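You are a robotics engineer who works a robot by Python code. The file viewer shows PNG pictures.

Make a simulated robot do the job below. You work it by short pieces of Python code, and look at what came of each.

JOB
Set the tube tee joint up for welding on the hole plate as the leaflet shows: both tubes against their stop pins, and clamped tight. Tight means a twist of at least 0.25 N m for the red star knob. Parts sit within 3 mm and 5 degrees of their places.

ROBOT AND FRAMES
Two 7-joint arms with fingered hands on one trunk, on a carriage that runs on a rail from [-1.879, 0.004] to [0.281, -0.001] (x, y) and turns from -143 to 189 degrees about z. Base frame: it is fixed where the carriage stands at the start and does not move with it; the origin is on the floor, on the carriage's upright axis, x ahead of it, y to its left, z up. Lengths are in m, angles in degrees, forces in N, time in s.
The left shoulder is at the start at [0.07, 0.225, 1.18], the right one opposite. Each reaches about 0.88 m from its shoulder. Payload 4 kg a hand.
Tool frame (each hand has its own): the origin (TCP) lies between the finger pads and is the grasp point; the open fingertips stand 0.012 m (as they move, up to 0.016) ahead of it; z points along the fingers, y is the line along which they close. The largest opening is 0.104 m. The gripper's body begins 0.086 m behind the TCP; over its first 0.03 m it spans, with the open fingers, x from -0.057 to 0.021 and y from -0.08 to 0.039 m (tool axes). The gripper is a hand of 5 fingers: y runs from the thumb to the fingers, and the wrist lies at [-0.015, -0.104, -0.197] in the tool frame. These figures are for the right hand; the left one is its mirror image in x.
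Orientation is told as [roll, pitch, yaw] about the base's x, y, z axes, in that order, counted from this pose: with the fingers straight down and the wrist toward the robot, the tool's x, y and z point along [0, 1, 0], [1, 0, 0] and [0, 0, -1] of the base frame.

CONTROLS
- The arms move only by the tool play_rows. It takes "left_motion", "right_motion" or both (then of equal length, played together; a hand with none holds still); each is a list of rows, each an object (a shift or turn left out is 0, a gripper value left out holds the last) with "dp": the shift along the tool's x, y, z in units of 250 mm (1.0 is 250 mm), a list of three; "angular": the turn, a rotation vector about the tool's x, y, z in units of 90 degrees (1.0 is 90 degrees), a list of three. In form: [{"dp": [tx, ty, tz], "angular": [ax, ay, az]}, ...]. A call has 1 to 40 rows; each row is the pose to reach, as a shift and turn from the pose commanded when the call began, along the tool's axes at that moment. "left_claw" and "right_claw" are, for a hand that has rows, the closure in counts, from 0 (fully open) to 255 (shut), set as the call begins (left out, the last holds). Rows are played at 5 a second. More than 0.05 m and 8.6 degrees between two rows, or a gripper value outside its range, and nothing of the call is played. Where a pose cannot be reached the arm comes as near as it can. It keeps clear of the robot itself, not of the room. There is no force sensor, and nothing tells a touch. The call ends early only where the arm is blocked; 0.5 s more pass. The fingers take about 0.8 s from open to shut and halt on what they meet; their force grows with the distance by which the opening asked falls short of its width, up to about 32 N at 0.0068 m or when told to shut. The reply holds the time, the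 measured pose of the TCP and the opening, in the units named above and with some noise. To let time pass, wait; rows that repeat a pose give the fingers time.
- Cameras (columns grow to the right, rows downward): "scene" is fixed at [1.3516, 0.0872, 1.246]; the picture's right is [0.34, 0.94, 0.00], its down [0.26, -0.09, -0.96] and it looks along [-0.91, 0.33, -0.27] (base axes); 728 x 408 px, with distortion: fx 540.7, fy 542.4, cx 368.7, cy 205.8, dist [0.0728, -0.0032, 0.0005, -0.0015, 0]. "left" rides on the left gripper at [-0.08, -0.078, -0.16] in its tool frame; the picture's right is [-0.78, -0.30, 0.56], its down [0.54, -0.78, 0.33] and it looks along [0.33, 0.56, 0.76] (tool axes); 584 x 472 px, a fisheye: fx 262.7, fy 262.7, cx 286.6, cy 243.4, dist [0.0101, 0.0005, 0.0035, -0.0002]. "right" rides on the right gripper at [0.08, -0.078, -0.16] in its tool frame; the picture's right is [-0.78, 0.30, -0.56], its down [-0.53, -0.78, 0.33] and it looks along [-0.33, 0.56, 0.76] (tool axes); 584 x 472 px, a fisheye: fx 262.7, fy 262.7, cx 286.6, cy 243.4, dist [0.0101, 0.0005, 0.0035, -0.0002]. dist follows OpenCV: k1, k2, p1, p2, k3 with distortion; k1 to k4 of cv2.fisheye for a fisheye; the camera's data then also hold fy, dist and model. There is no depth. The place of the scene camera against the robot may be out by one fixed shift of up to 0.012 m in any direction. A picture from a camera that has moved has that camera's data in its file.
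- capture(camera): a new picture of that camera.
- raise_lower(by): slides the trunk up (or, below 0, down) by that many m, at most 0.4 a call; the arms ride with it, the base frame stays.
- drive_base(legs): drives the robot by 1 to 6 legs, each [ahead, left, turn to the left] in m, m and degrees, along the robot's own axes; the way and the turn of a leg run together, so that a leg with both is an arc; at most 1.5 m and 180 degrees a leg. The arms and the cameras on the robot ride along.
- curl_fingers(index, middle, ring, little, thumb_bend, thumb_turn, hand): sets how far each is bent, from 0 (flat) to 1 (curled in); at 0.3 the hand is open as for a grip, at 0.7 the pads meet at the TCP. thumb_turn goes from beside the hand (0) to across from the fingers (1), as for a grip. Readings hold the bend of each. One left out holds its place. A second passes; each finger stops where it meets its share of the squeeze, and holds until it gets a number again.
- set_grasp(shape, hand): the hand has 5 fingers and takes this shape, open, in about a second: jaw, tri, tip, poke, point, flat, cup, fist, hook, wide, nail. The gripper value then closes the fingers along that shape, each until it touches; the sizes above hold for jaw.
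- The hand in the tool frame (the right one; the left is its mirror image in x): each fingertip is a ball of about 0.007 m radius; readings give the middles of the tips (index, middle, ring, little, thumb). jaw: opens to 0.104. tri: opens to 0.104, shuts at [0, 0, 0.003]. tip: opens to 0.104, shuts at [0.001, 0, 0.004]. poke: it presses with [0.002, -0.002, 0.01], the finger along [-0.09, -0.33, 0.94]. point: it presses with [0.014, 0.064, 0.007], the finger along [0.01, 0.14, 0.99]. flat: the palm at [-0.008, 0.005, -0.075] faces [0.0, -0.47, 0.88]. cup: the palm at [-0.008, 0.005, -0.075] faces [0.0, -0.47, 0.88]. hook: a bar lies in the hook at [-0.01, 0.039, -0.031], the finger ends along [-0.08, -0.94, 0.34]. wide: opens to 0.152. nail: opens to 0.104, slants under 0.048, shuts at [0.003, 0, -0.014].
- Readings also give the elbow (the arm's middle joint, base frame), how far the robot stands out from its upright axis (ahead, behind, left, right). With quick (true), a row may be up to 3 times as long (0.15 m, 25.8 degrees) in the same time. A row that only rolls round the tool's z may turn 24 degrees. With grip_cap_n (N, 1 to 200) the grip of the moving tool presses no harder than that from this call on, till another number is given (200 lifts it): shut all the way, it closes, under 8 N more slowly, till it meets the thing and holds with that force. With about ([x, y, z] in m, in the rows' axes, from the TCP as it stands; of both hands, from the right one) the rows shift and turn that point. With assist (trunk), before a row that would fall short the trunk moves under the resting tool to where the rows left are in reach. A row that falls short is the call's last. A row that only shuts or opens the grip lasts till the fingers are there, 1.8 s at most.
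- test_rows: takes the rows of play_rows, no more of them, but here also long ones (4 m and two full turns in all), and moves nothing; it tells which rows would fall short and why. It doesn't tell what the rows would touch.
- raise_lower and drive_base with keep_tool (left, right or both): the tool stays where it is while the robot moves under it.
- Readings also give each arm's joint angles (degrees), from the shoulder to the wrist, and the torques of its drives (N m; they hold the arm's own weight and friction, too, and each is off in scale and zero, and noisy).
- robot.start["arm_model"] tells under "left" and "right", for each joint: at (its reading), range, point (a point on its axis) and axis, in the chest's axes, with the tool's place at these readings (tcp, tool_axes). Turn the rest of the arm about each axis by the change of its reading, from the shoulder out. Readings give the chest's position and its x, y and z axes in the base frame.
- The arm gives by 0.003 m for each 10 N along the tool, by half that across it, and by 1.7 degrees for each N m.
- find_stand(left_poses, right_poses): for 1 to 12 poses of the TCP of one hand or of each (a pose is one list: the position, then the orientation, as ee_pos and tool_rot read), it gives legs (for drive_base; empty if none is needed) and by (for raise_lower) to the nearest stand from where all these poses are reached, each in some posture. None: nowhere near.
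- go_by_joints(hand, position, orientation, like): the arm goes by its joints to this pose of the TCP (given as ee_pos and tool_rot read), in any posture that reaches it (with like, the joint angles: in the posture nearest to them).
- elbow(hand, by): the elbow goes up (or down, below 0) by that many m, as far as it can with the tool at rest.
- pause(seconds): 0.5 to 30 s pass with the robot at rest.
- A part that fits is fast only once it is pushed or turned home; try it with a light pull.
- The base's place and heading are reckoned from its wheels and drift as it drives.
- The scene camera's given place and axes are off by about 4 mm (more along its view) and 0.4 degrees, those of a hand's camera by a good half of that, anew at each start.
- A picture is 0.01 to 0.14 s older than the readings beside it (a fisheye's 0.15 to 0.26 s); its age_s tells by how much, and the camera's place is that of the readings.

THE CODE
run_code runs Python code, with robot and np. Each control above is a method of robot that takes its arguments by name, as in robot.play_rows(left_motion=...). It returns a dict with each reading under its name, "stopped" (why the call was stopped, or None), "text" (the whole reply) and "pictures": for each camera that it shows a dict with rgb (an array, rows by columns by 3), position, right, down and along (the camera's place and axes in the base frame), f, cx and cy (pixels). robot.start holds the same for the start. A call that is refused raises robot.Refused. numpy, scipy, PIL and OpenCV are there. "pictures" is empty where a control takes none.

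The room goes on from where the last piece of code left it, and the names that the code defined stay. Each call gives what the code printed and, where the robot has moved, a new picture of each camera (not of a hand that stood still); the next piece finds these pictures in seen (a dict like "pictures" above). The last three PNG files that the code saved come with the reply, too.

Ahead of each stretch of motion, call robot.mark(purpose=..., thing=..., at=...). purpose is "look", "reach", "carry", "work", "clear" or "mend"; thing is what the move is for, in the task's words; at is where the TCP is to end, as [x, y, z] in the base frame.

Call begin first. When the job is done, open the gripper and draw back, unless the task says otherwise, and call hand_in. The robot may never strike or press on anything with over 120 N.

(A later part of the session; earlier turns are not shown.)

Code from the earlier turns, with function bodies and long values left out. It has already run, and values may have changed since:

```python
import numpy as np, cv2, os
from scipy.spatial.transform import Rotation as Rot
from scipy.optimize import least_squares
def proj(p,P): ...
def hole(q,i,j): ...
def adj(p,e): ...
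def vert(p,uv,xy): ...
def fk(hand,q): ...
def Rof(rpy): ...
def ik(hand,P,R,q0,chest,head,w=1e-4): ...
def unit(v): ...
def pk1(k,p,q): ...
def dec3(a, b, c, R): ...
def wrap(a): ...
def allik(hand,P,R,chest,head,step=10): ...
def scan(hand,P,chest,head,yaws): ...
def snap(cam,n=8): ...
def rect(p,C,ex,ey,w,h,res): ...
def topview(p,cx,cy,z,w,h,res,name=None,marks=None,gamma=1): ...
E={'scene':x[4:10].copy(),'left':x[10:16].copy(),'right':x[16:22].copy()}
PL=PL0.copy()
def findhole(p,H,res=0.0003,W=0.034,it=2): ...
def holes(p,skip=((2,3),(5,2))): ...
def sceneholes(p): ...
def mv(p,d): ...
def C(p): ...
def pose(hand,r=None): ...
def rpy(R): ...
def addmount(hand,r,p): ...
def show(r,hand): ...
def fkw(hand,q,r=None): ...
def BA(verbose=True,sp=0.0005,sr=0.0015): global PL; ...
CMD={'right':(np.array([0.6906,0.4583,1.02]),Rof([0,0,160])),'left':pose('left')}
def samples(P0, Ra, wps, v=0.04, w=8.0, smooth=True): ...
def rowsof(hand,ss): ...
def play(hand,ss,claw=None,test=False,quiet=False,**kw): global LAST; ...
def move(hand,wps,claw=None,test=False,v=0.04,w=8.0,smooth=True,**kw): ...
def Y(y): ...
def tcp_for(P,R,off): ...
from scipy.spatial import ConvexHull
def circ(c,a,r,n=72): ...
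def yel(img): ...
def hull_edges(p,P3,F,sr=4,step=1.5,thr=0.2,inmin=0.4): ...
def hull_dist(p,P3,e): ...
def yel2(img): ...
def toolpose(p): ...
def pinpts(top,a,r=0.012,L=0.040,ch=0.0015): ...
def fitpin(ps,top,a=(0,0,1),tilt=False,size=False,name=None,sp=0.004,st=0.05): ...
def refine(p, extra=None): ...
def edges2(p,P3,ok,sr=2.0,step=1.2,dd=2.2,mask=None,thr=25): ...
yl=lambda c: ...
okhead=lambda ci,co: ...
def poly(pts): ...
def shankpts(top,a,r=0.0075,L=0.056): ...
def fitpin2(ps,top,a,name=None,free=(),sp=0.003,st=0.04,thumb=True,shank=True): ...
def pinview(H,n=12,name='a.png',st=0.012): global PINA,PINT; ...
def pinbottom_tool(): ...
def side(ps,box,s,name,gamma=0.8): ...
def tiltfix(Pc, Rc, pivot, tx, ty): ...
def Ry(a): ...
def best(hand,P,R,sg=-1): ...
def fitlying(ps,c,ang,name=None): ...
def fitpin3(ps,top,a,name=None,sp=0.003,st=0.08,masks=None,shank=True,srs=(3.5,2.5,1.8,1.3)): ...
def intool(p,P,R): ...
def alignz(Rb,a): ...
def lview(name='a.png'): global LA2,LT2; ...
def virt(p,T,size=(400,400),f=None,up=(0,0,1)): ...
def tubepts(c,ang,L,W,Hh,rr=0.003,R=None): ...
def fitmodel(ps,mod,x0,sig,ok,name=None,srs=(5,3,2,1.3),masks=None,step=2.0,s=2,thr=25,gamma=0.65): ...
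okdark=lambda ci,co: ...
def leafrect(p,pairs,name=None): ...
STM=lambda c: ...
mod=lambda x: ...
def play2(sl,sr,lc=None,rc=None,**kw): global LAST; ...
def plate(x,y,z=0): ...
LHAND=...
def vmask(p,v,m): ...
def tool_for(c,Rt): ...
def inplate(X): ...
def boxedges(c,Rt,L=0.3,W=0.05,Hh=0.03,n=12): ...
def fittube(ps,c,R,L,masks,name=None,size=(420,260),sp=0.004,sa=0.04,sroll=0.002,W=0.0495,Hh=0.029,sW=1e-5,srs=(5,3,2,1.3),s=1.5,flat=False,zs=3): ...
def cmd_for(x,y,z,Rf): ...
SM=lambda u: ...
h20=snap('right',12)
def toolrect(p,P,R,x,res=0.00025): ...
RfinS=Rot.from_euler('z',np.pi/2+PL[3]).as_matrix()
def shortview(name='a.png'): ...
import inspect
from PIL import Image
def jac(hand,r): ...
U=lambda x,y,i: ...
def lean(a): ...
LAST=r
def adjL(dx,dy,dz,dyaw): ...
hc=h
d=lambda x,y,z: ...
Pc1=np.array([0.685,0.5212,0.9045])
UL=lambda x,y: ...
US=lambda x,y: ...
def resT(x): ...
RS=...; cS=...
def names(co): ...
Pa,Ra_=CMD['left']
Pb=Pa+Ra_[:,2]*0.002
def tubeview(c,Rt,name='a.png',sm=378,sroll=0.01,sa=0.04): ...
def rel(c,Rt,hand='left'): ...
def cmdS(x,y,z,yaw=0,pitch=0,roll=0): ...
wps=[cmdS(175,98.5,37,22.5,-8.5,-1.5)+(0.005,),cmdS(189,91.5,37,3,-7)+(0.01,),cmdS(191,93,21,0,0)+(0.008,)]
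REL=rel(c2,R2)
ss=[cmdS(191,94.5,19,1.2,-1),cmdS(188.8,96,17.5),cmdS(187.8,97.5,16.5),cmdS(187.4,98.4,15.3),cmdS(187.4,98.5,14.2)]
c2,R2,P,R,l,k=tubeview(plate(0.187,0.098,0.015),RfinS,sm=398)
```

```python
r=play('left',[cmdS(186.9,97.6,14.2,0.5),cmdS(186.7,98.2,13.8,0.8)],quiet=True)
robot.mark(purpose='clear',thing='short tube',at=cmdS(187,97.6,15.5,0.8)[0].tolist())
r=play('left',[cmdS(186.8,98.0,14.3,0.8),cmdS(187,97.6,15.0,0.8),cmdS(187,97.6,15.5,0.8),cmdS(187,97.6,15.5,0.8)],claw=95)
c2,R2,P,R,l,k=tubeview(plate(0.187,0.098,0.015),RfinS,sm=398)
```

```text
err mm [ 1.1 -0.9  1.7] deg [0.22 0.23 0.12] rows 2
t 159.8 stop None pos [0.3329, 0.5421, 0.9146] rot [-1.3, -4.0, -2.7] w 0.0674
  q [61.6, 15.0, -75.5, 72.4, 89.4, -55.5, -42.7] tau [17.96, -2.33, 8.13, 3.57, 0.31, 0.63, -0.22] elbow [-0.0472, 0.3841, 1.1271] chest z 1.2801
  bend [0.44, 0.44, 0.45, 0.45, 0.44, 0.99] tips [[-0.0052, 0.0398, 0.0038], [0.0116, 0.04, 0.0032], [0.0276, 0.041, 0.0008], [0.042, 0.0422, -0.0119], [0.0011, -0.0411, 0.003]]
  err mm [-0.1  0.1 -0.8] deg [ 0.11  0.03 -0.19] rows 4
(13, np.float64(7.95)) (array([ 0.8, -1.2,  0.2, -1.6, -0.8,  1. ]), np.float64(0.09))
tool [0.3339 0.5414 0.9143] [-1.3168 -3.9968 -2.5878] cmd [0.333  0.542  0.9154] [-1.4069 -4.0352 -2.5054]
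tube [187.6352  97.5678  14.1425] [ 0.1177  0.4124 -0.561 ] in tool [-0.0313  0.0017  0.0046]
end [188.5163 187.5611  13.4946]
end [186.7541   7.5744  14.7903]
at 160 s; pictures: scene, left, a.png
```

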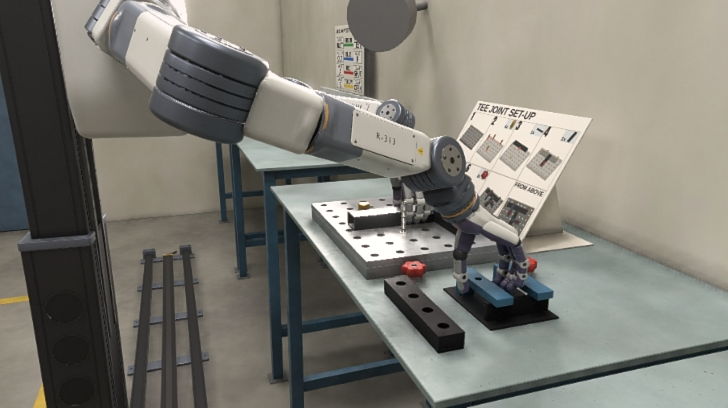

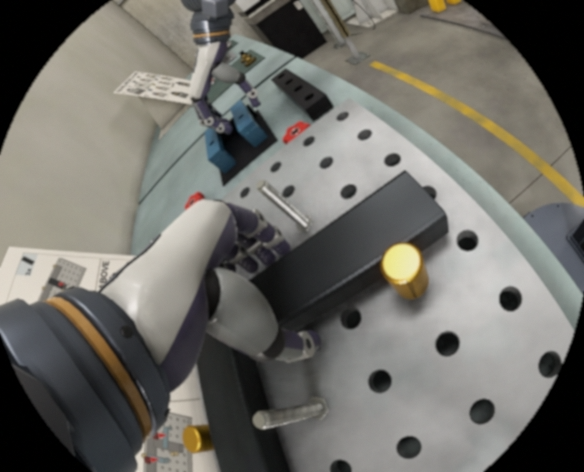

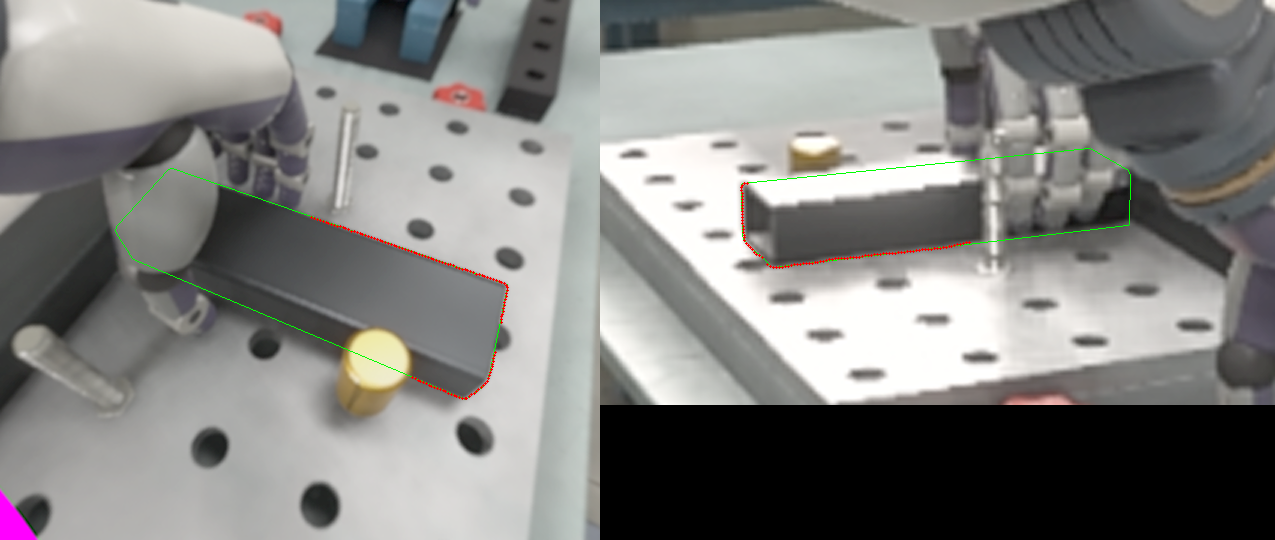

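```python
Ppark=np.array([0.0,0.50,1.03])
robot.mark(purpose='clear',thing='short tube',at=Ppark.tolist())
Pa,Ra_=CMD['left']
sl=samples(Pa,Ra_,[(Pa+[-0.001,0,0.03],Ra_,0.018),(Pa+[-0.003,0,0.095],Ra_,0.035),(Ppark,Y(20),0.045)],w=8)
print(len(sl)); play('left',sl,test=True)
sr=[(CMD['right'][0]+[-0.0003,0,-0.0003],CMD['right'][1])]
r=play2(sl,sr,rc=255,grip_cap_n=200)
l=snap('left',12); addmount('left',LAST,l); print(holes(l),refine(l)); k=snap('scene',8)
h=snap('right',12); addmount('right',LAST,h); print(holes(h),refine(h)); Pt,Rt=toolpose(h); print(Pt,rpy(Rt))
Image.fromarray(cv2.resize(virt(C(h),Pc1,(300,260),f=450)['rgb'],None,fx=3,fy=3,interpolation=cv2.INTER_CUBIC)).save('a.png')
```

```text
13
13 rows: every row is in reach
left fingertips at the last pose, as now bent (base frame): [[0.04, 0.509, 1.026], [0.034, 0.524, 1.026], [0.03, 0.54, 1.03], [0.026, 0.554, 1.042], [-0.038, 0.486, 1.027]]
t 162.8 stop None pos [0.0004, 0.5, 1.0313] rot [0.4, -0.1, 19.9] w 0.0674
  q [61.7, 70.3, -65.6, 110.8, 99.2, -58.4, -32.8] tau [11.07, 3.79, 8.81, 1.18, 0.15, 0.61, -0.2] elbow [-0.3023, 0.2298, 1.2258] chest z 1.2801
  bend [0.44, 0.44, 0.45, 0.45, 0.44, 0.99] tips [[-0.0052, 0.0398, 0.0038], [0.0116, 0.04, 0.0032], [0.0276, 0.041, 0.0008], [0.042, 0.0422, -0.0119], [0.0011, -0.0411, 0.003]]
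  err mm [0.4 0.  1.3]
t 162.8 stop None pos [0.6849, 0.521, 0.904] rot [-0.1, 0.1, 90.3] w 0.0193
  q [54.4, 73.1, -77.0, 94.4, 59.5, -35.7, 29.4] tau [16.14, 9.45, 10.03, 1.44, -0.41, 0.66, 0.24] elbow [0.777, 0.1294, 1.2152] chest z 1.2801
  bend [0.61, 0.62, 0.64, 0.67, 0.61, 1.0] tips [[0.0019, 0.0194, 0.0036], [-0.0113, 0.0173, 0.0035], [-0.0265, 0.0163, -0.0009], [-0.0414, 0.0145, -0.0118], [0.0017, -0.0183, 0.0033]]
  err mm [ 0.2 -0.2 -0.2]
(11, np.float64(7.86)) (array([ 2.3, -0.8,  0.6, -2.3, -6.9, -3.3]), np.float64(0.2))
(5, np.float64(8.15)) (array([ 0.5, -0.5, -1.2, -2.6, -2. , -0.1]), np.float64(0.06))
[0.6856 0.5213 0.9038] [-0.1915  0.1528 90.3236]
at 163 s; pictures: scene, right, left, a.png
```

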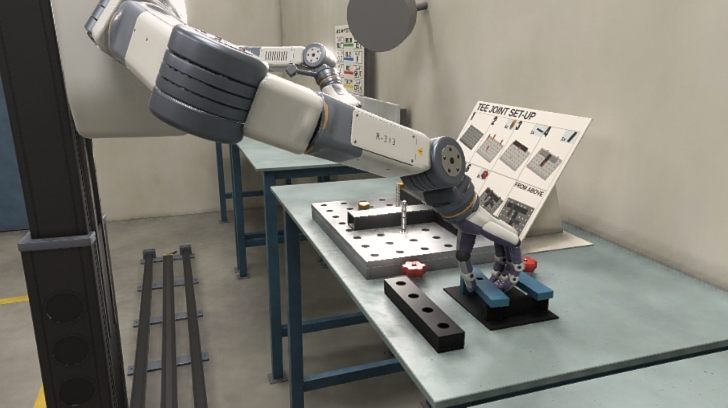

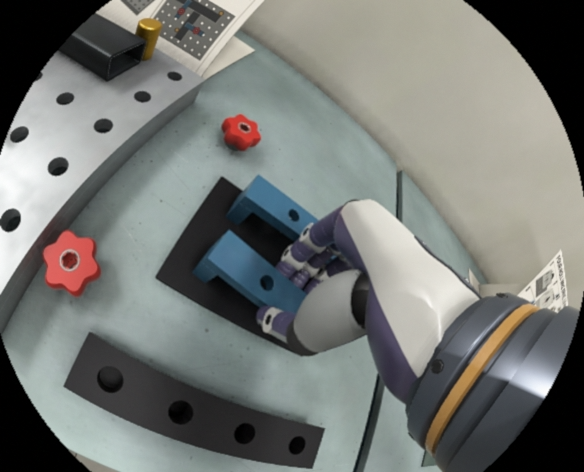

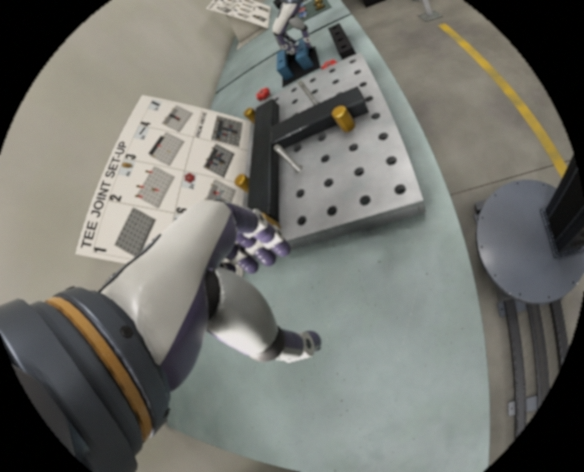

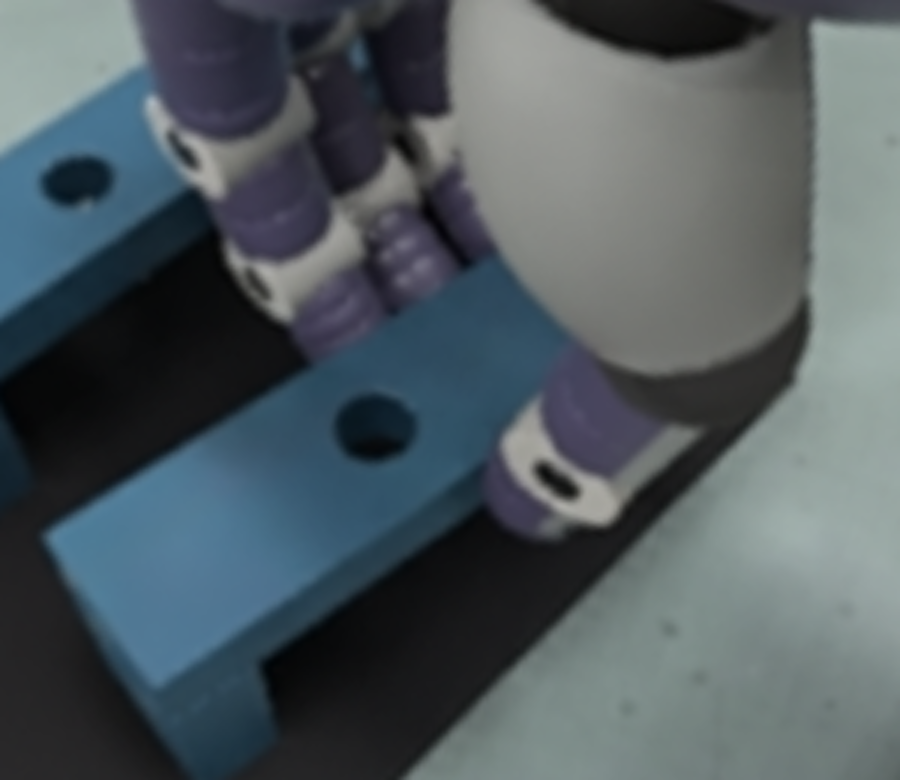

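```python
from scipy.ndimage import map_coordinates, gaussian_filter
def curvefit(ps,curves,x0,sig,masks=None,srs=(6,4,2.5,1.5),name=None,thr=3.0,s=2,gamma=0.7):
    # curves(x,i) -> list of (n,3) polylines visible in view i; finds strongest colour edge across each sample
    x0=np.array(x0,float); x=x0.copy(); sig=np.array(sig,float); masks=masks or [None]*len(ps)
    ims=[gaussian_filter(np.sqrt(p['rgb'].astype(float))*16,(0.7,0.7,0)) for p in ps]
    for sr in srs:
        M=[]
        for i,(p,im) in enumerate(zip(ps,ims)):
            cs=curves(x,i); UV=[];N=[]
            for c in cs:
                uv=proj(p,c); t=np.gradient(uv,axis=0); t/=np.linalg.norm(t,axis=1)[:,None]+1e-9; UV.append(uv); N.append(np.c_[-t[:,1],t[:,0]])
            UV=np.vstack(UV); N=np.vstack(N); srr=sr*p.get('srs',1); ts=np.arange(-srr-1,srr+1.01,0.25)
            Q=UV[:,None]+N[:,None]*ts[None,:,None]
            V=np.stack([map_coordinates(im[...,c],[Q[...,1],Q[...,0]],order=1,mode='nearest') for c in range(3)],-1)
            G=np.linalg.norm(V[:,8:]-V[:,:-8],axis=-1)/2; tt=ts[4:-4]
            j=np.argmax(G*np.exp(-0.3*(tt/srr)**2),1); g=G[np.arange(len(j)),j]
            W=np.clip(G-0.75*g[:,None],0,None)*(abs(tt[None]-tt[j][:,None])<2); off=(W*tt).sum(1)/(W.sum(1)+1e-9)
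            ok=(g>thr*p.get('thr',1))&(j>0)&(j<len(tt)-1)&(UV[:,0]>3)&(UV[:,1]>3)&(UV[:,0]<im.shape[1]-4)&(UV[:,1]<im.shape[0]-4)
            if masks[i] is not None: ok&=~np.array([bool(masks[i](u)) for u in UV])
            M.append((ok,UV+N*off[:,None],N))
        def res(x):
            rr=np.concatenate([((proj(p,np.vstack(curves(x,i)))-m[1])*m[2]).sum(1)[m[0]]*p.get('wt',1) for i,(p,m) in enumerate(zip(ps,M))])/0.4
            return np.r_[np.sign(rr)*np.sqrt(np.log1p(rr*rr))*0.6,(x-x0)/sig]
        x=least_squares(res,x,x_scale=np.minimum(sig,0.01)).x
    if name:
        out=[]
        for i,(p,m) in enumerate(zip(ps,M)):
            im=cv2.resize(p['rgb'],None,fx=s,fy=s,interpolation=cv2.INTER_CUBIC); im=(255*(im/255.)**gamma).astype(np.uint8)
            for c in curves(x,i): cv2.polylines(im,[np.round((proj(p,c)+.5)*s*8-4).astype(np.int32)],False,(0,255,0),1,cv2.LINE_AA,3)
            for w in m[1][m[0]]: cv2.circle(im,tuple(int(a) for a in np.round((w+.5)*s-.5)),1,(255,0,0),-1)
            out.append(im)
        hm=max(i.shape[0] for i in out); Image.fromarray(np.hstack([np.pad(i,((0,hm-i.shape[0]),(0,0),(0,0))) for i in out])).save(name)
    return x
CD=np.array([0.045,0.075,0.0142,0.012,0.042,0.012,0.0057])  # heel end, nose, half width, thickness, height, heel length, hole radius
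def seg(a,b,n): return np.array(a)+np.linspace(0.08,0.92,n)[:,None]*(np.array(b)-np.array(a))
def clampcurves(D,camc):
    a,b,w,t,H,hl,rh=D; cs=[]; sy=1 if camc[1]>0 else -1; side=abs(camc[1])>w+0.02
    for s_ in (1,-1): cs.append(seg([-a,s_*w,0],[b,s_*w,0],30))
    cs+=[seg([-a,-w,0],[-a,w,0],10),seg([b,-w,0],[b,w,0],10)]
    if side: cs+=[seg([-a+hl,sy*w,-t],[b,sy*w,-t],24),seg([-a+hl,sy*w,-t],[-a+hl,sy*w,-H],8),seg([-a,sy*w,-H],[-a+hl,sy*w,-H],4),seg([-a,sy*w,0],[-a,sy*w,-H],10)]
    if camc[0]<-a-0.01: cs+=[seg([-a,-w,-H],[-a,w,-H],10),seg([-a,-sy*w,0],[-a,-sy*w,-H],10)]
    if camc[0]>b+0.01: cs+=[seg([b,-w,-t],[b,w,-t],8)]
    th=np.linspace(0,2*np.pi,33)[:-1]; cs.append(np.c_[rh*np.cos(th),rh*np.sin(th),0*th])
    return cs
def handmask(hand):
    return None
def fitclamp(ps,c,R,masks,name='a.png',sp=0.003,sa=0.05,sz=None,st=None,sD=1e-6,size=(330,300),f=420,srs=(7,4,2.5,1.5),zs=3):
    global CD
    T=c+R@np.array([-0.005,0,-0.01]); vs=[]
    for p in ps:
        dist=np.linalg.norm(p['position']-T)
        v=virt(p,T,size,f=f*dist/0.19); v['srs']=max(1,(f*dist/0.19)/p['f']/1.6); v['wt']=1/v['srs']; v['thr']=1/v['srs']; vs.append(v)
    ms=[None if m is None else vmask(p,v,m) for p,v,m in zip(ps,vs,masks)]
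    cc=[R.T@(p['position']-c) for p in ps]
    def cur(x,i):
        Rx=R@Rot.from_rotvec(x[3:6]).as_matrix(); return [x[:3]+q@Rx.T for q in clampcurves(x[6:],cc[i])]
    x=curvefit(vs,cur,np.r_[c,0,0,0,CD],[sp,sp,sz or sp,st or sa,st or sa,sa]+[sD]*7,ms,name=name,srs=srs)
    if sD>1e-4: print('dims',x[6:]*1000)
    return x[:3],R@Rot.from_rotvec(x[3:6]).as_matrix(),x[6:]
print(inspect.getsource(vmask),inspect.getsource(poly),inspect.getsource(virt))
RH0=poly([(248,325),(256,356),(300,368),(400,330),(400,190),(330,195),(295,215),(272,250),(280,270),(312,287),(290,320)])
cc_,Rc_,D_=fitclamp([C(hc)],np.array([0.6718,0.5915,0.9066]),np.eye(3),[RH0],'a.png',sz=1e-5,st=1e-5,sD=0.001); print(cc_,Rot.from_matrix(Rc_).as_euler('xyz',degrees=True))
CL2=(cc_,Rc_)
cc_,Rc_,D_=fitclamp([C(hc)],np.array([0.6718,0.5215,0.9066]),np.eye(3),[RH0],'b.png',sz=1e-5,st=1e-5,sD=0.001); print(cc_,Rot.from_matrix(Rc_).as_euler('xyz',degrees=True))
Image.fromarray(np.hstack([np.array(Image.open(n)) for n in('a.png','b.png')])).save('a.png')
cL,RL=fittube([C(l)],plate(0.162,0.213,0.0147),RfinS@Rot.from_euler('z',-90,degrees=True).as_matrix(),0.30,[lambda u:LHAND(u) or u[1]>205],'b.png',size=(400,360),W=0.0491,Hh=0.0277,srs=(3,2),flat=True,s=2)
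print('long',inplate(cL),Rot.from_matrix(RL).as_euler('xyz',degrees=True))
```

```text
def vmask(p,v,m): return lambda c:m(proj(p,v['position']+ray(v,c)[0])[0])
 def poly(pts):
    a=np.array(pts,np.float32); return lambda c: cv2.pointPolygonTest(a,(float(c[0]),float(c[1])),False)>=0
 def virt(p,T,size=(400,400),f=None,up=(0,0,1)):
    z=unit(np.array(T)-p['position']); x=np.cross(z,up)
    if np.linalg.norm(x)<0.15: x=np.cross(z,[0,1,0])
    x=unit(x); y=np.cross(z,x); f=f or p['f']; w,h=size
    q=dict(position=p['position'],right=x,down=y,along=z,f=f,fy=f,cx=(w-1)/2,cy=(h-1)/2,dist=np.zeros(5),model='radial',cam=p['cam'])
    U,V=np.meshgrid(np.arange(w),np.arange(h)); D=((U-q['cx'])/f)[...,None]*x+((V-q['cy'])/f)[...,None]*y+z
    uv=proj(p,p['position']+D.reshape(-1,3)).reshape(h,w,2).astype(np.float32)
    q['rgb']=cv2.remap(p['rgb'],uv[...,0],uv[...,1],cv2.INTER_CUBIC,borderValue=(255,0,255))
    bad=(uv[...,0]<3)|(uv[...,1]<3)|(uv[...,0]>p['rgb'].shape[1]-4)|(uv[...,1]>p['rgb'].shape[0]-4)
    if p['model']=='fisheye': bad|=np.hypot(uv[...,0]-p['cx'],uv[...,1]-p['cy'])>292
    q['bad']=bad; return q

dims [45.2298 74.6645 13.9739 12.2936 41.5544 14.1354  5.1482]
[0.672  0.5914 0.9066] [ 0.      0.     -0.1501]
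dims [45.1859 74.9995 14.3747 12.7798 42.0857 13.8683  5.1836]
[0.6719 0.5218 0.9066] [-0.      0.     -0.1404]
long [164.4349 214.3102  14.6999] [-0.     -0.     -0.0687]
at 163 s; pictures: a.png, b.png
```

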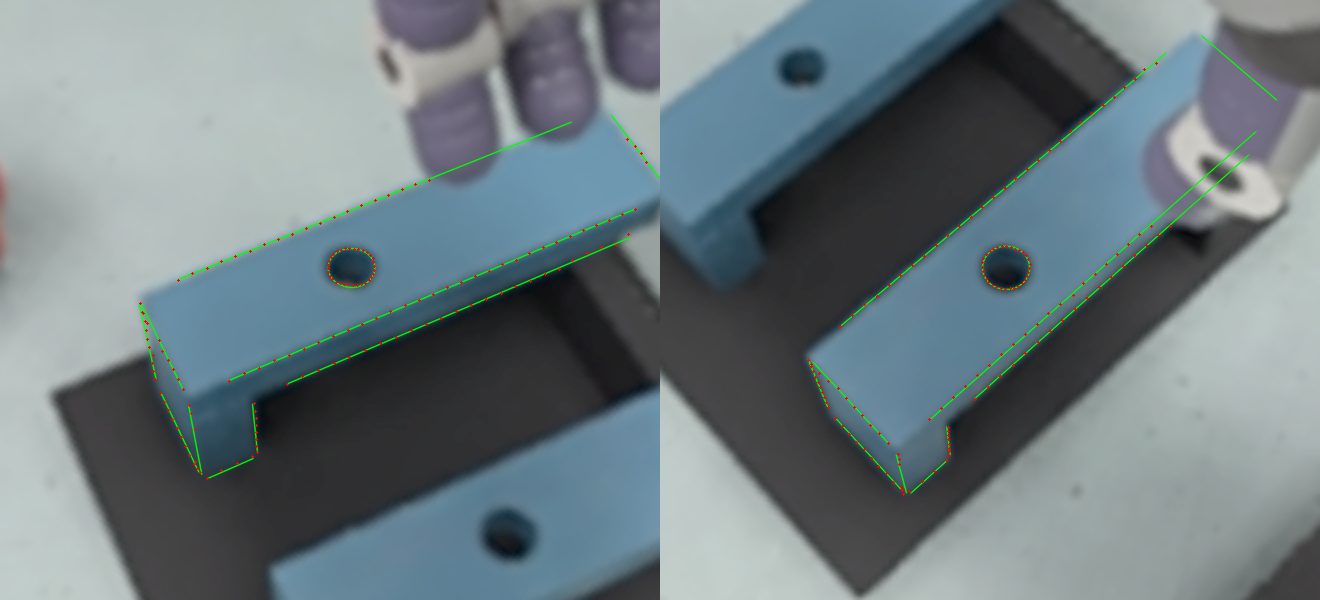

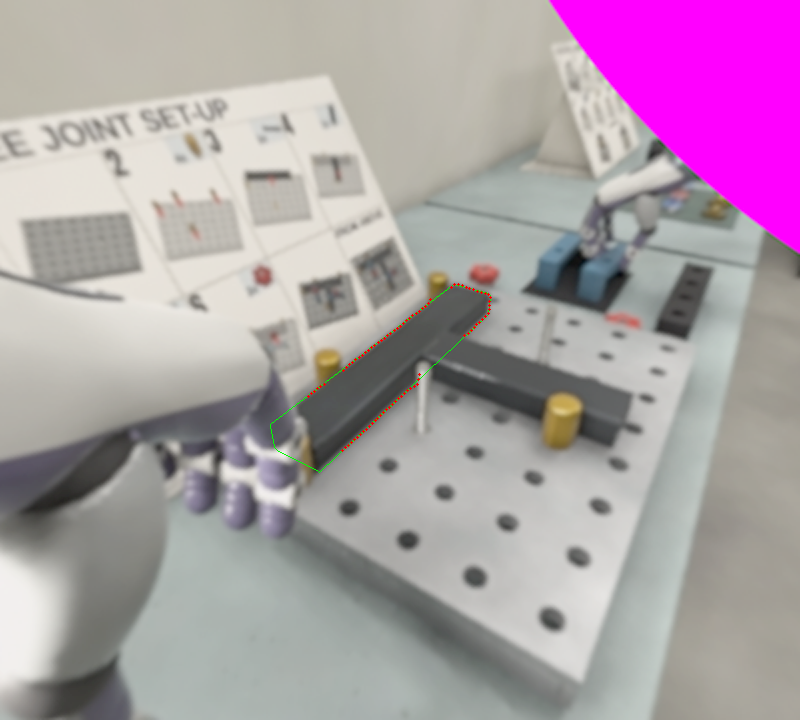

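```python
CD=np.array([0.0452,0.0748,0.0142,0.0124,0.042,0.014,0.0052])
RL0=RfinS@Rot.from_euler('z',-90,degrees=True).as_matrix()
for p in (h20,hc,h):
    if 'd' not in p: holes(p); refine(p)
    cL,RL=fittube([C(p)],plate(0.162,0.213,0.0147),RL0,0.30,[lambda u:u[0]<70],'b.png',size=(500,360),W=0.0491,Hh=0.0277,srs=(3,2),flat=True,s=2)
    print('long',inplate(cL+0.15*RL[:,0]),Rot.from_matrix(RL).as_euler('xyz',degrees=True))
RH1=poly([(252,308),(258,335),(300,362),(400,330),(400,190),(330,195),(295,225),(272,255),(280,280),(300,290),(275,303)])
c1,R1c,_=fitclamp([C(h)],np.array([0.6722,0.523,0.9066]),Rot.from_euler('z',-6,degrees=True).as_matrix(),[RH1],'a.png',sz=0.0005)
print(c1,Rot.from_matrix(R1c).as_euler('xyz',degrees=True),'in tool',Rt.T@(c1-Pt))
CIT=(Rt.T@(c1-Pt),Rt.T@R1c)
robot.mark(purpose='carry',thing='blue clamp',at=[0.247,0.575,0.9365])
Pa,Ra_=CMD['right']
r=move('right',[(Pa+[0,0,0.03],Ra_)],v=0.012)
def clampview(name='a.png',others=(),**kw):
    global CIT
    h=snap('right',12); addmount('right',LAST,h); print(holes(h),refine(h) if len(h['holes'])>=3 else None); Pt,Rt=toolpose(h)
    c,R,_=fitclamp([C(h)]+[C(o) for o,m in others],Pt+Rt@CIT[0],Rt@CIT[1],[RH1]+[m for o,m in others],name,**kw)
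    CIT=(Rt.T@(c-Pt),Rt.T@R)
    print('tool',Pt,rpy(Rt),'cmd',CMD['right'][0],rpy(CMD['right'][1]))
    print('clamp',inplate(c),Rot.from_matrix(R).as_euler('xyz',degrees=True),'in tool',CIT[0]*1000,Rot.from_matrix(np.diag([-1.,1,-1])@CIT[1]).as_euler('xyz',degrees=True))
    return c,R,h
c1,R1c,h=clampview()
```

```text
long [311.9699 213.1599  14.7003] [ 0.    -0.    -0.352]
long [312.0449 213.1042  14.7002] [ 0.     -0.     -0.1091]
long [312.2612 212.6215  14.7003] [ 0.     -0.      0.0039]
[0.672  0.5235 0.9067] [ 0.6212 -0.0594 -7.7376] in tool [ 0.0136  0.0023 -0.003 ]
t 164.3 stop None pos [0.6858, 0.5227, 0.9339] rot [0.1, 0.1, 89.8] w 0.0182
  q [56.5, 74.9, -75.2, 97.1, 61.7, -39.4, 28.9] tau [16.48, 9.14, 11.2, 1.6, -0.18, 1.1, 0.36] elbow [0.7778, 0.1206, 1.2258] chest z 1.2801
  bend [0.62, 0.62, 0.63, 0.67, 0.61, 1.0] tips [[0.006, 0.0181, 0.0044], [-0.011, 0.0187, 0.0041], [-0.0279, 0.0172, -0.0002], [-0.0414, 0.0145, -0.0118], [-0.0006, -0.02, 0.0035]]
  err mm [ 1.1  1.5 -0.3] deg [-0.1  0.1 -0.2] rows 5
(7, np.float64(8.12)) (array([ 0.8, -1. , -1.3, -2. , -3.2,  3.1]), np.float64(0.23))
tool [0.6849 0.5207 0.932 ] [ 0.0137  0.1464 89.8835] cmd [0.6847 0.5212 0.9342] [ 0.  0. 90.]
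clamp [524.5915 110.0859  38.5458] [-0.3117 -1.1263 -4.5919] in tool [13.3611  0.891  -3.0007] [-0.1646 -1.1286 -4.4783]
at 164 s; pictures: scene, right, b.png, a.png
```

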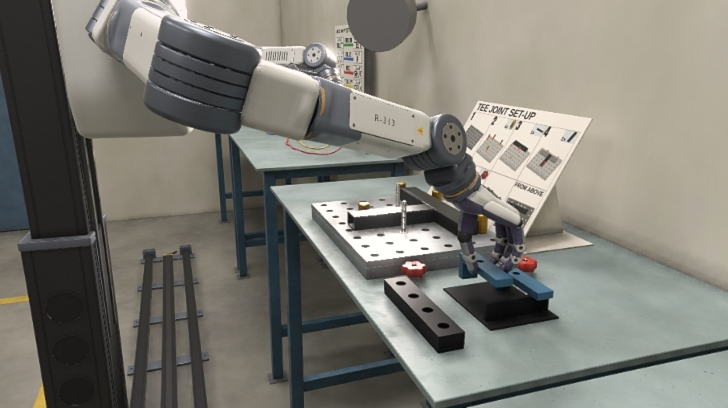

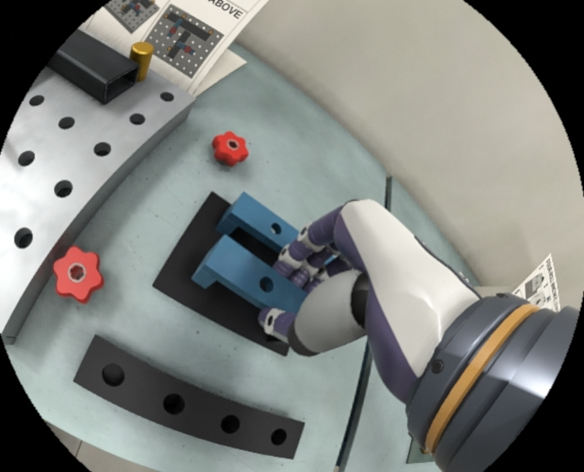

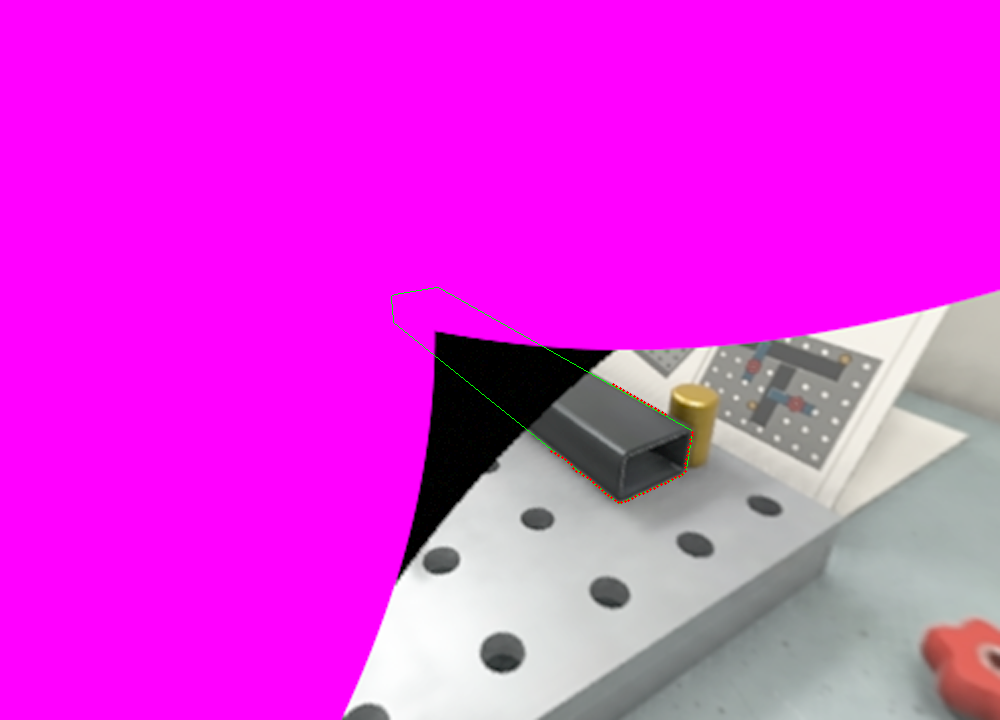

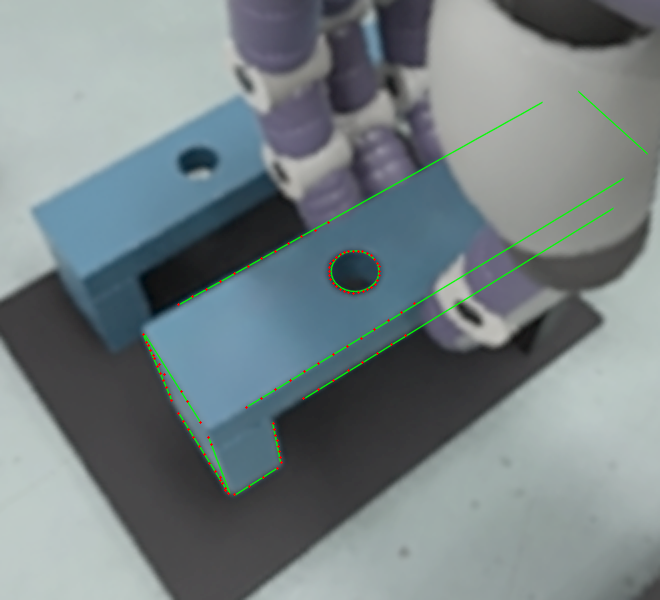

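```python
Rpl=Rot.from_euler('z',PL[3]).as_matrix()
def cmdC(x,y,z,yaw,off=np.zeros(3)):
    Rw=Rpl@Rot.from_euler('z',yaw,degrees=True).as_matrix()@CIT[1].T
    return plate(x/1e3,y/1e3,z/1e3)-Rw@CIT[0]+off,Rw
Pa,Ra_=CMD['right']
Ph,Rh=cmdC(100,150,84,90)
wps=[(Pa+[-0.015,0,0.07],Y(96),0.035),(np.array([0.52,0.535,1.025]),Y(125),0.045),(Ph+[0,0,0.04],Rh,0.045),(Ph,Rh,0.016)]
t=move('right',wps,test=True,w=8)
print(Ph,rpy(Rh))
ss=samples(*CMD['right'],wps,0.04,8)
t=play('right',ss+[(Ph-[0,0,0.02],Rh),(Ph-[0,0,0.045],Rh)],test=True)
```

```text
18 rows: every row is in reach
right fingertips at the last pose, as now bent (base frame): [[0.23, 0.569, 0.973], [0.228, 0.585, 0.973], [0.228, 0.603, 0.977], [0.23, 0.617, 0.988], [0.266, 0.577, 0.974]]
[0.2469 0.576  0.9772] [   1.1123   -0.2523 -175.6779]
20 rows: every row is in reach
right fingertips at the last pose, as now bent (base frame): [[0.23, 0.569, 0.928], [0.228, 0.585, 0.928], [0.228, 0.603, 0.932], [0.23, 0.617, 0.943], [0.266, 0.577, 0.929]]
at 164 s; pictures: scene
```

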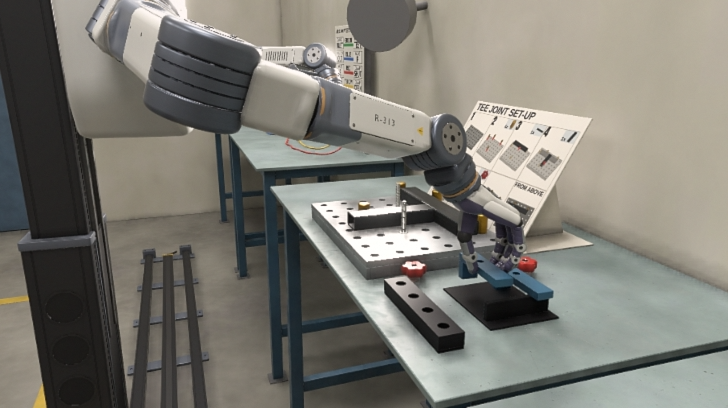

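```python
r=play('right',ss)
l=snap('left',12); addmount('left',LAST,l); print(holes(l),refine(l)); k=snap('scene',8)
c1,R1c,h=clampview()
Image.fromarray(np.hstack([cv2.resize(virt(C(p),plate(0.1,0.15,0.06),(240,240),f=1000*np.linalg.norm(p['position']-plate(0.1,0.15,0.06))/0.6)['rgb'],None,fx=2.5,fy=2.5,interpolation=cv2.INTER_CUBIC) for p in (l,k)])).save('b.png')
```

```text
t 168.2 stop None pos [0.2484, 0.5761, 0.9766] rot [0.9, -0.1, -176.0] w 0.0182
  q [70.7, 18.2, -75.4, 68.8, 100.4, -68.5, -55.5] tau [25.96, -1.87, 9.66, 3.7, 1.28, 0.58, 0.25] elbow [0.5574, 0.3598, 1.177] chest z 1.2811
  bend [0.62, 0.62, 0.63, 0.67, 0.61, 1.0] tips [[0.0073, 0.0181, 0.004], [-0.011, 0.0187, 0.0041], [-0.0266, 0.0174, 0.0004], [-0.0414, 0.0145, -0.0118], [-0.0006, -0.02, 0.0035]]
  err mm [ 1.5  0.1 -0.6] deg [ 0.22 -0.14 -0.32] rows 18
(18, np.float64(8.08)) (array([ 1.3,  0.4,  0.3,  0.7, -0.8, -1.6]), np.float64(0.11))
(10, np.float64(7.8)) (array([ 0.3, -1.4,  1.7, -4. ,  1.2,  2.5]), np.float64(0.58))
tool [0.247  0.5763 0.9784] [   1.1116   -0.3348 -175.9078] cmd [0.2469 0.576  0.9772] [   1.1123   -0.2523 -175.6779]
clamp [ 99.7175 150.1227  83.1795] [ 0.5958 -2.3184 90.3433] in tool [13.5365  1.265  -0.9432] [ 0.334  -3.4496 -3.739 ]
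at 168 s; pictures: scene, right, a.png, b.png
```

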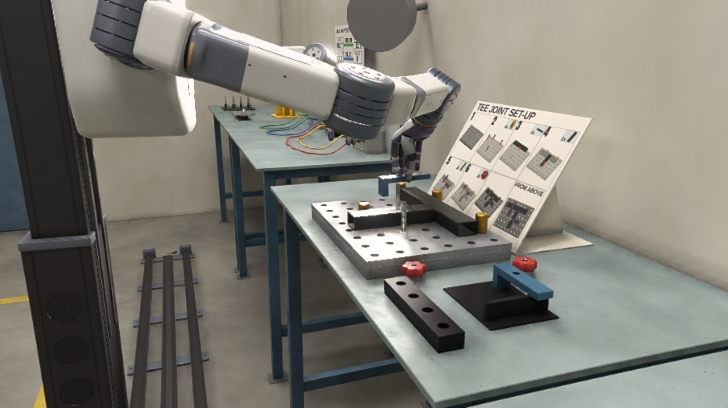

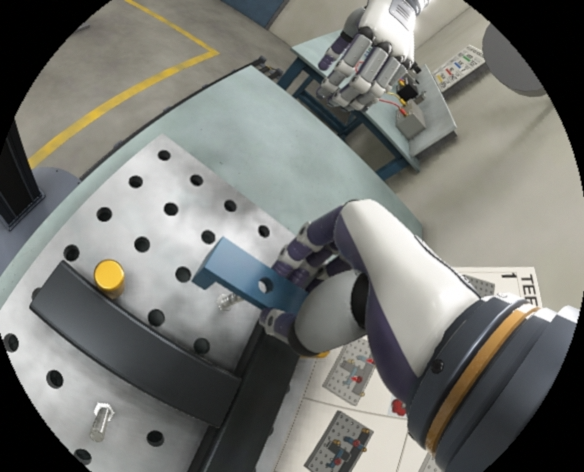

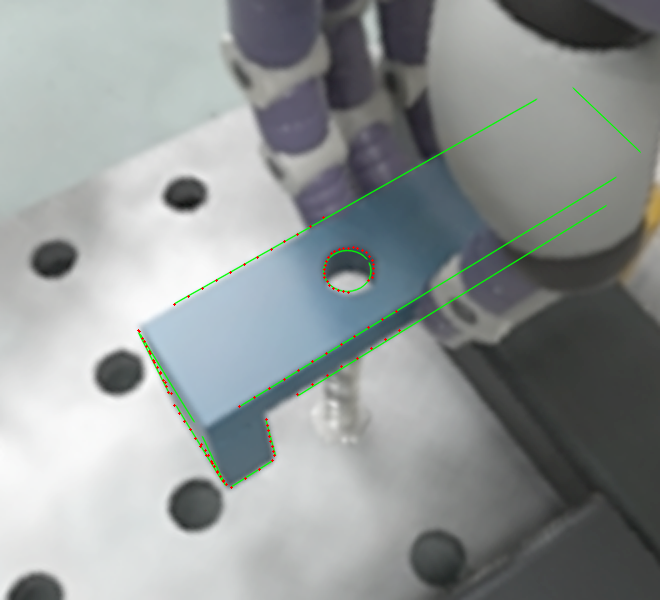

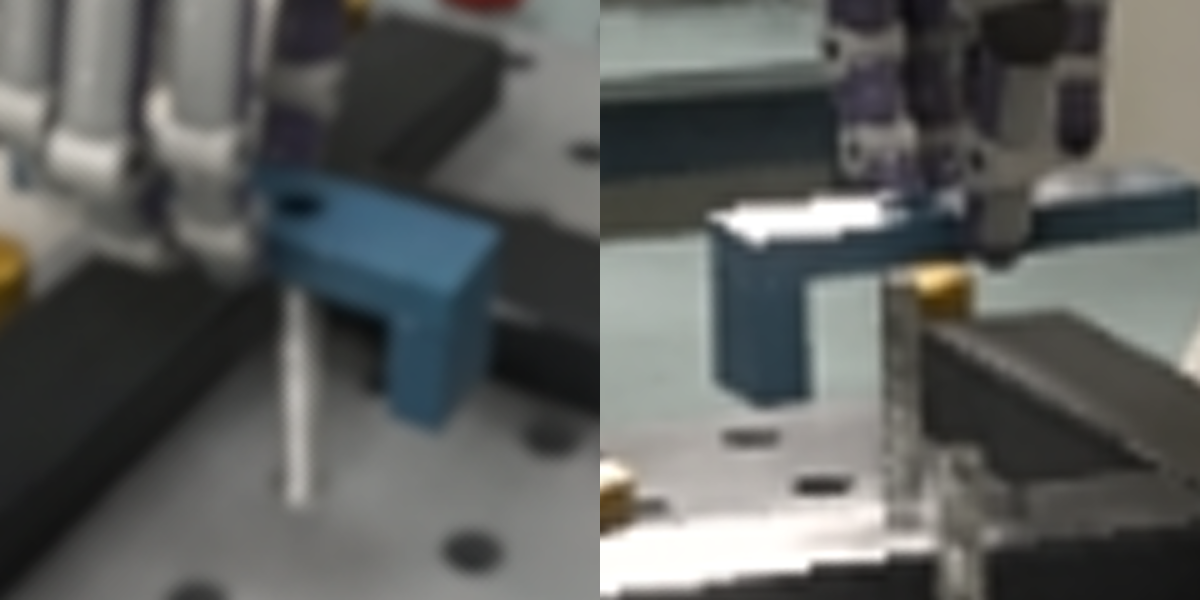

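```python
def refine2(p,lim=0.45):
    n=holes(p)
    if len(p['holes'])<3: return n
    for it in range(4):
        o=refine(p); e={kk:np.linalg.norm(proj(C(p),hole(PL,*kk))[0]-uv) for kk,uv in p['holes'].items()}
        w=max(e,key=e.get)
        if e[w]<lim or len(e)<=4: break
        del p['holes'][w]
    return len(p['holes']),o
print(refine2(h),list(h['holes']))
def toolmask(p,hand,boxes):
    # mask: convex hulls of tool-frame boxes as seen from p
    P,R=toolpose(globals()['h']) if hand=='right' else toolpose(globals()['l']); fs=[]
    for lo,hi in boxes:
        pts=np.array([[x,y,z] for x in (lo[0],hi[0]) for y in (lo[1],hi[1]) for z in (lo[2],hi[2])])/1000
        uv=proj(p,P+pts@R.T); fs.append(poly(uv[ConvexHull(uv).vertices]))
    return lambda u:any(f(u) for f in fs)
FB=[((-50,12,-60),(15,42,11)),((-10,-38,-60),(10,-12,11))]
Pt,Rt=toolpose(h)
for ps,ms in (([C(h)],[RH1]),([C(h),C(l),C(k)],[RH1,toolmask(C(l),'right',FB),toolmask(C(k),'right',FB)])):
    c,R,_=fitclamp(ps,c1,R1c,ms,'a.png',size=(300,260),srs=(3,2,1.5),f=380,s=1.6) if False else fitclamp(ps,c1,R1c,ms,'a.png',size=(260,260),srs=(3,2,1.5),f=380)
    print(inplate(c),Rot.from_matrix(R).as_euler('xyz',degrees=True),'underside',inplate(c-0.012*R[:,2]),Rt.T@(c-Pt))
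```

```text
(6, (array([ 0.1, -1.6,  1.1, -4.3,  1.5,  2. ]), np.float64(0.32))) [(0, 0), (0, 1), (0, 2), (1, 0), (1, 1), (2, 1)]
[ 98.1766 150.6365  79.6   ] [ 0.4007 -0.5891 91.302 ] underside [ 98.0896 150.7577  67.6009] [0.0126 0.0025 0.002 ]
[100.5485 149.8712  85.2284] [ 0.8726 -0.9502 90.9694] underside [100.3619 150.0666  73.2314] [ 0.0137  0.0002 -0.0036]
at 168 s; pictures: a.png
```

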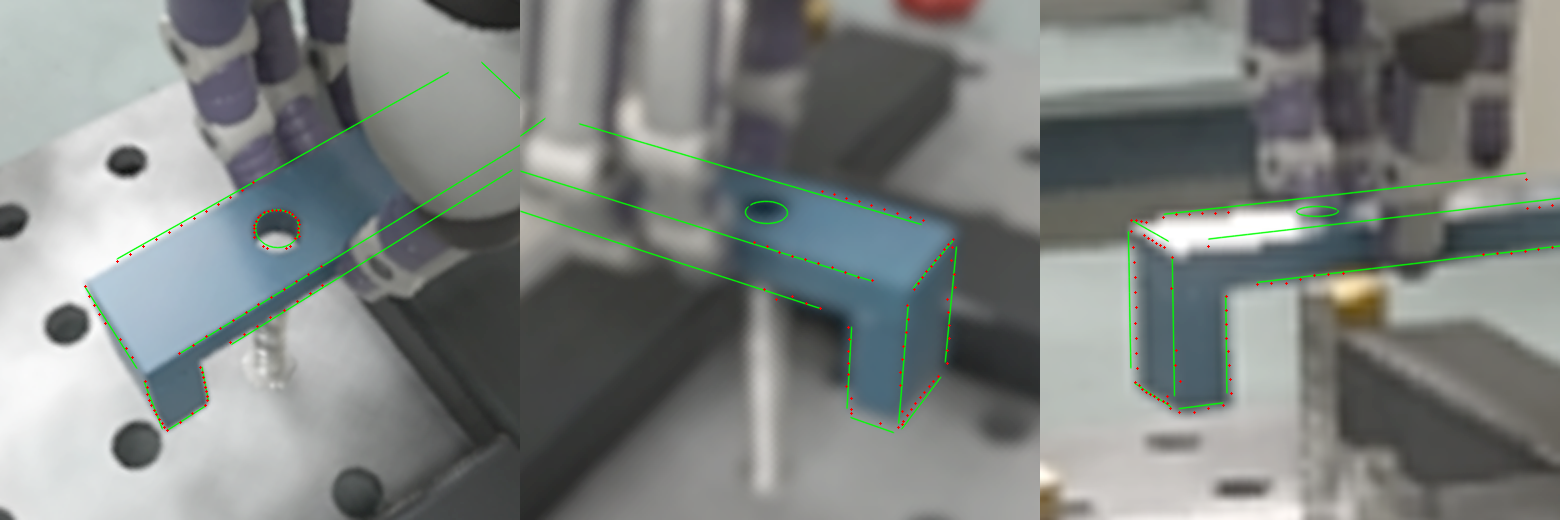

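```python
def refine3(p,sp=0.0015,sa=0.004,lim=0.4,verbose=False):
    a=adj(p,E[p['cam']]); p.pop('d',None)
    for outer in range(2):
        holes(p)
        if len(p['holes'])<3: return None
        for it in range(8):
            ks=list(p['holes']); H=np.array([hole(PL,*q) for q in ks]); uv=np.array([p['holes'][q] for q in ks])
            def res(d):
                rr=((proj(mv(a,d),H)-uv)/0.2).ravel(); return np.r_[np.sign(rr)*np.sqrt(np.log1p(rr*rr)),d[:3]/sp,d[3:]/sa]
            p['d']=least_squares(res,np.zeros(6),x_scale=1e-3).x
            e=np.linalg.norm(proj(C(p),H)-uv,axis=1)
            if verbose: print(dict(zip(ks,e.round(2))))
            if e.max()<lim or len(e)<=5: break
            del p['holes'][ks[int(np.argmax(e))]]
    return len(ks),(p['d']*1000).round(1),np.sqrt(np.mean(e**2)).round(2)
print(refine3(h,verbose=True))
im=topview(C(h),*plate(0.15,0.1)[:2],PL[2],0.4,0.3,0.0004,'b.png',marks=[hole(PL,i,j) for i in range(8) for j in range(6)])
```

```text
{(0, 0): np.float64(0.15), (0, 1): np.float64(0.02), (0, 2): np.float64(0.15), (0, 3): np.float64(0.1), (1, 0): np.float64(0.11), (1, 1): np.float64(0.03), (2, 0): np.float64(0.09), (2, 1): np.float64(0.07), (5, 1): np.float64(0.14), (5, 3): np.float64(0.28)}
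{(0, 0): np.float64(0.14), (0, 1): np.float64(0.03), (0, 2): np.float64(0.13), (0, 3): np.float64(0.11), (1, 0): np.float64(0.12), (1, 1): np.float64(0.03), (2, 0): np.float64(0.12), (2, 1): np.float64(0.06), (5, 1): np.float64(0.13), (5, 3): np.float64(0.29)}
(10, array([ 0.7, -1.7,  3.7, -2.6, -0.7,  1.8]), np.float64(0.13))
at 168 s; pictures: b.png
```

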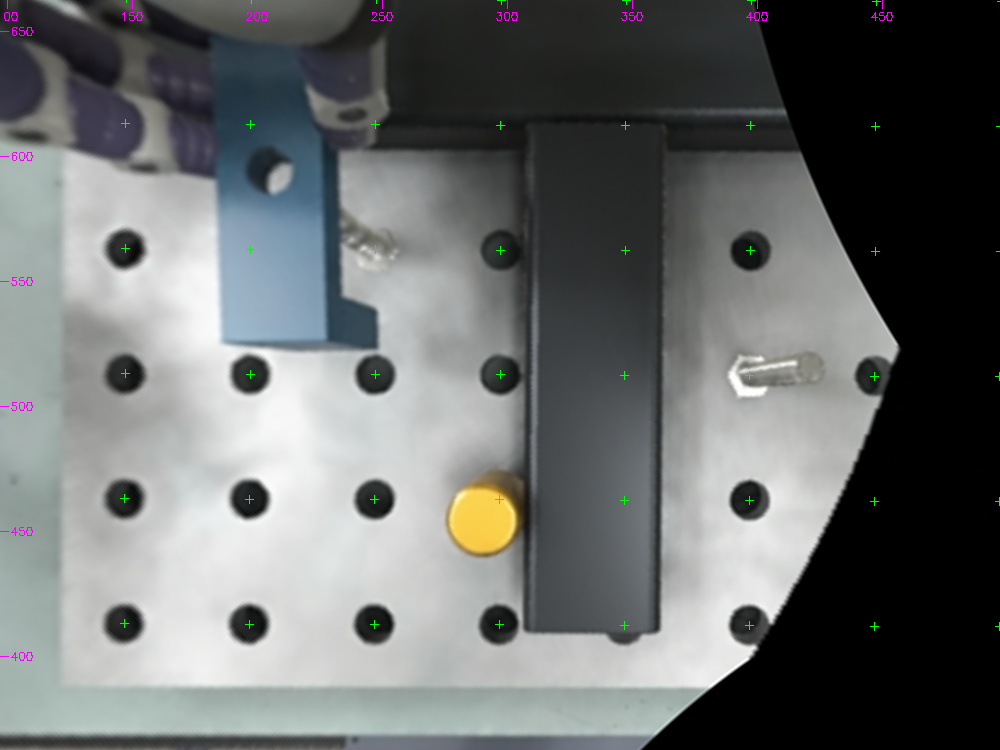

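```python
src=inspect.getsource(curvefit).replace("np.sqrt(p['rgb'].astype(float))*16","(p['rgb'].astype(float)/255)**0.9*255"); exec(src)
def clampcurves(D,camc):
    a,b,w,t,H,hl,rh=D; cs=[]; sy=1 if camc[1]>0 else -1; side=abs(camc[1])>w+0.02; n=np.linalg.norm(camc)
    for s_ in (1,-1): cs.append(seg([-a,s_*w,0],[b,s_*w,0],30))
    cs+=[seg([b,-w,0],[b,w,0],10)]
    back=(-a-camc[0])/n
    if back>0.3 or back<0.02: cs+=[seg([-a,-w,0],[-a,w,0],12)]
    if side:
        cs+=[seg([-a+hl,sy*w,-t],[b,sy*w,-t],24),seg([-a+hl,sy*w,-t],[-a+hl,sy*w,-H],8),seg([-a,sy*w,-H],[-a+hl,sy*w,-H],5)]
        if back>0.3 or back<0.02: cs+=[seg([-a,sy*w,0],[-a,sy*w,-H],10)]
    if back>0.02: cs+=[seg([-a,-w,-H],[-a,w,-H],10),seg([-a,-sy*w,0],[-a,-sy*w,-H],10)]
    if camc[0]>b+0.01: cs+=[seg([b,-w,-t],[b,w,-t],8)]
    th=np.linspace(0,2*np.pi,33)[:-1]; cs.append(np.c_[rh*np.cos(th),rh*np.sin(th),0*th])
    return cs
print(refine3(hc),refine3(l))
Ds=[]
for y0 in (0.5915,0.5218):
    cc_,Rc_,D_=fitclamp([C(hc)],np.array([0.6718,y0,0.9066]),np.eye(3),[RH0],'a.png',sz=1e-5,st=1e-5,sD=0.001,srs=(4,2.5,1.5)); Ds.append(D_); print(cc_)
CD=np.mean(Ds,0)
Pt,Rt=toolpose(h); print(Pt,rpy(Rt))
for ps,ms in (([C(h)],[RH1]),([C(h),C(l)],[RH1,toolmask(C(l),'right',FB)]),([C(h),C(l),C(k)],[RH1,toolmask(C(l),'right',FB),toolmask(C(k),'right',FB)])):
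    c,R,_=fitclamp(ps,Pt+Rt@np.array([0.0135,0.001,-0.003]),R1c,ms,'a.png',size=(260,260),srs=(4,3,2,1.5),f=380)
    print(inplate(c),Rot.from_matrix(R).as_euler('xyz',degrees=True),'underside',inplate(c-0.012*R[:,2]),Rt.T@(c-Pt))
```

```text
(10, array([ 1.1, -0.3, -0.5, -1.2, -1.1, -1.3]), np.float64(0.09)) (18, array([ 1.7,  0.8,  0.4, -0.2,  0.1, -1.9]), np.float64(0.12))
dims [45.1245 74.6712 13.9285 12.0812 41.329  14.1335  5.3966]
[0.672  0.5913 0.9066]
dims [44.9795 74.7991 14.2014 12.6657 42.0261 13.7863  5.4222]
[0.6718 0.5216 0.9066]
[0.2478 0.5764 0.9804] [   1.0441   -0.2178 -175.9472]
[100.2671 150.4544  84.3692] [ 0.0959 -1.6758 90.6761] underside [100.242  150.805   72.3744] [ 0.0132  0.0015 -0.0002]
[101.0807 150.1986  86.2342] [-0.0844 -1.7878 90.4398] underside [101.0945 150.5732  74.24  ] [ 0.0136  0.0007 -0.0021]
[101.0083 150.2382  85.8253] [ 0.0128 -1.7474 90.3898] underside [101.0022 150.6041  73.8309] [ 0.0135  0.0007 -0.0017]
at 168 s; pictures: a.png
```

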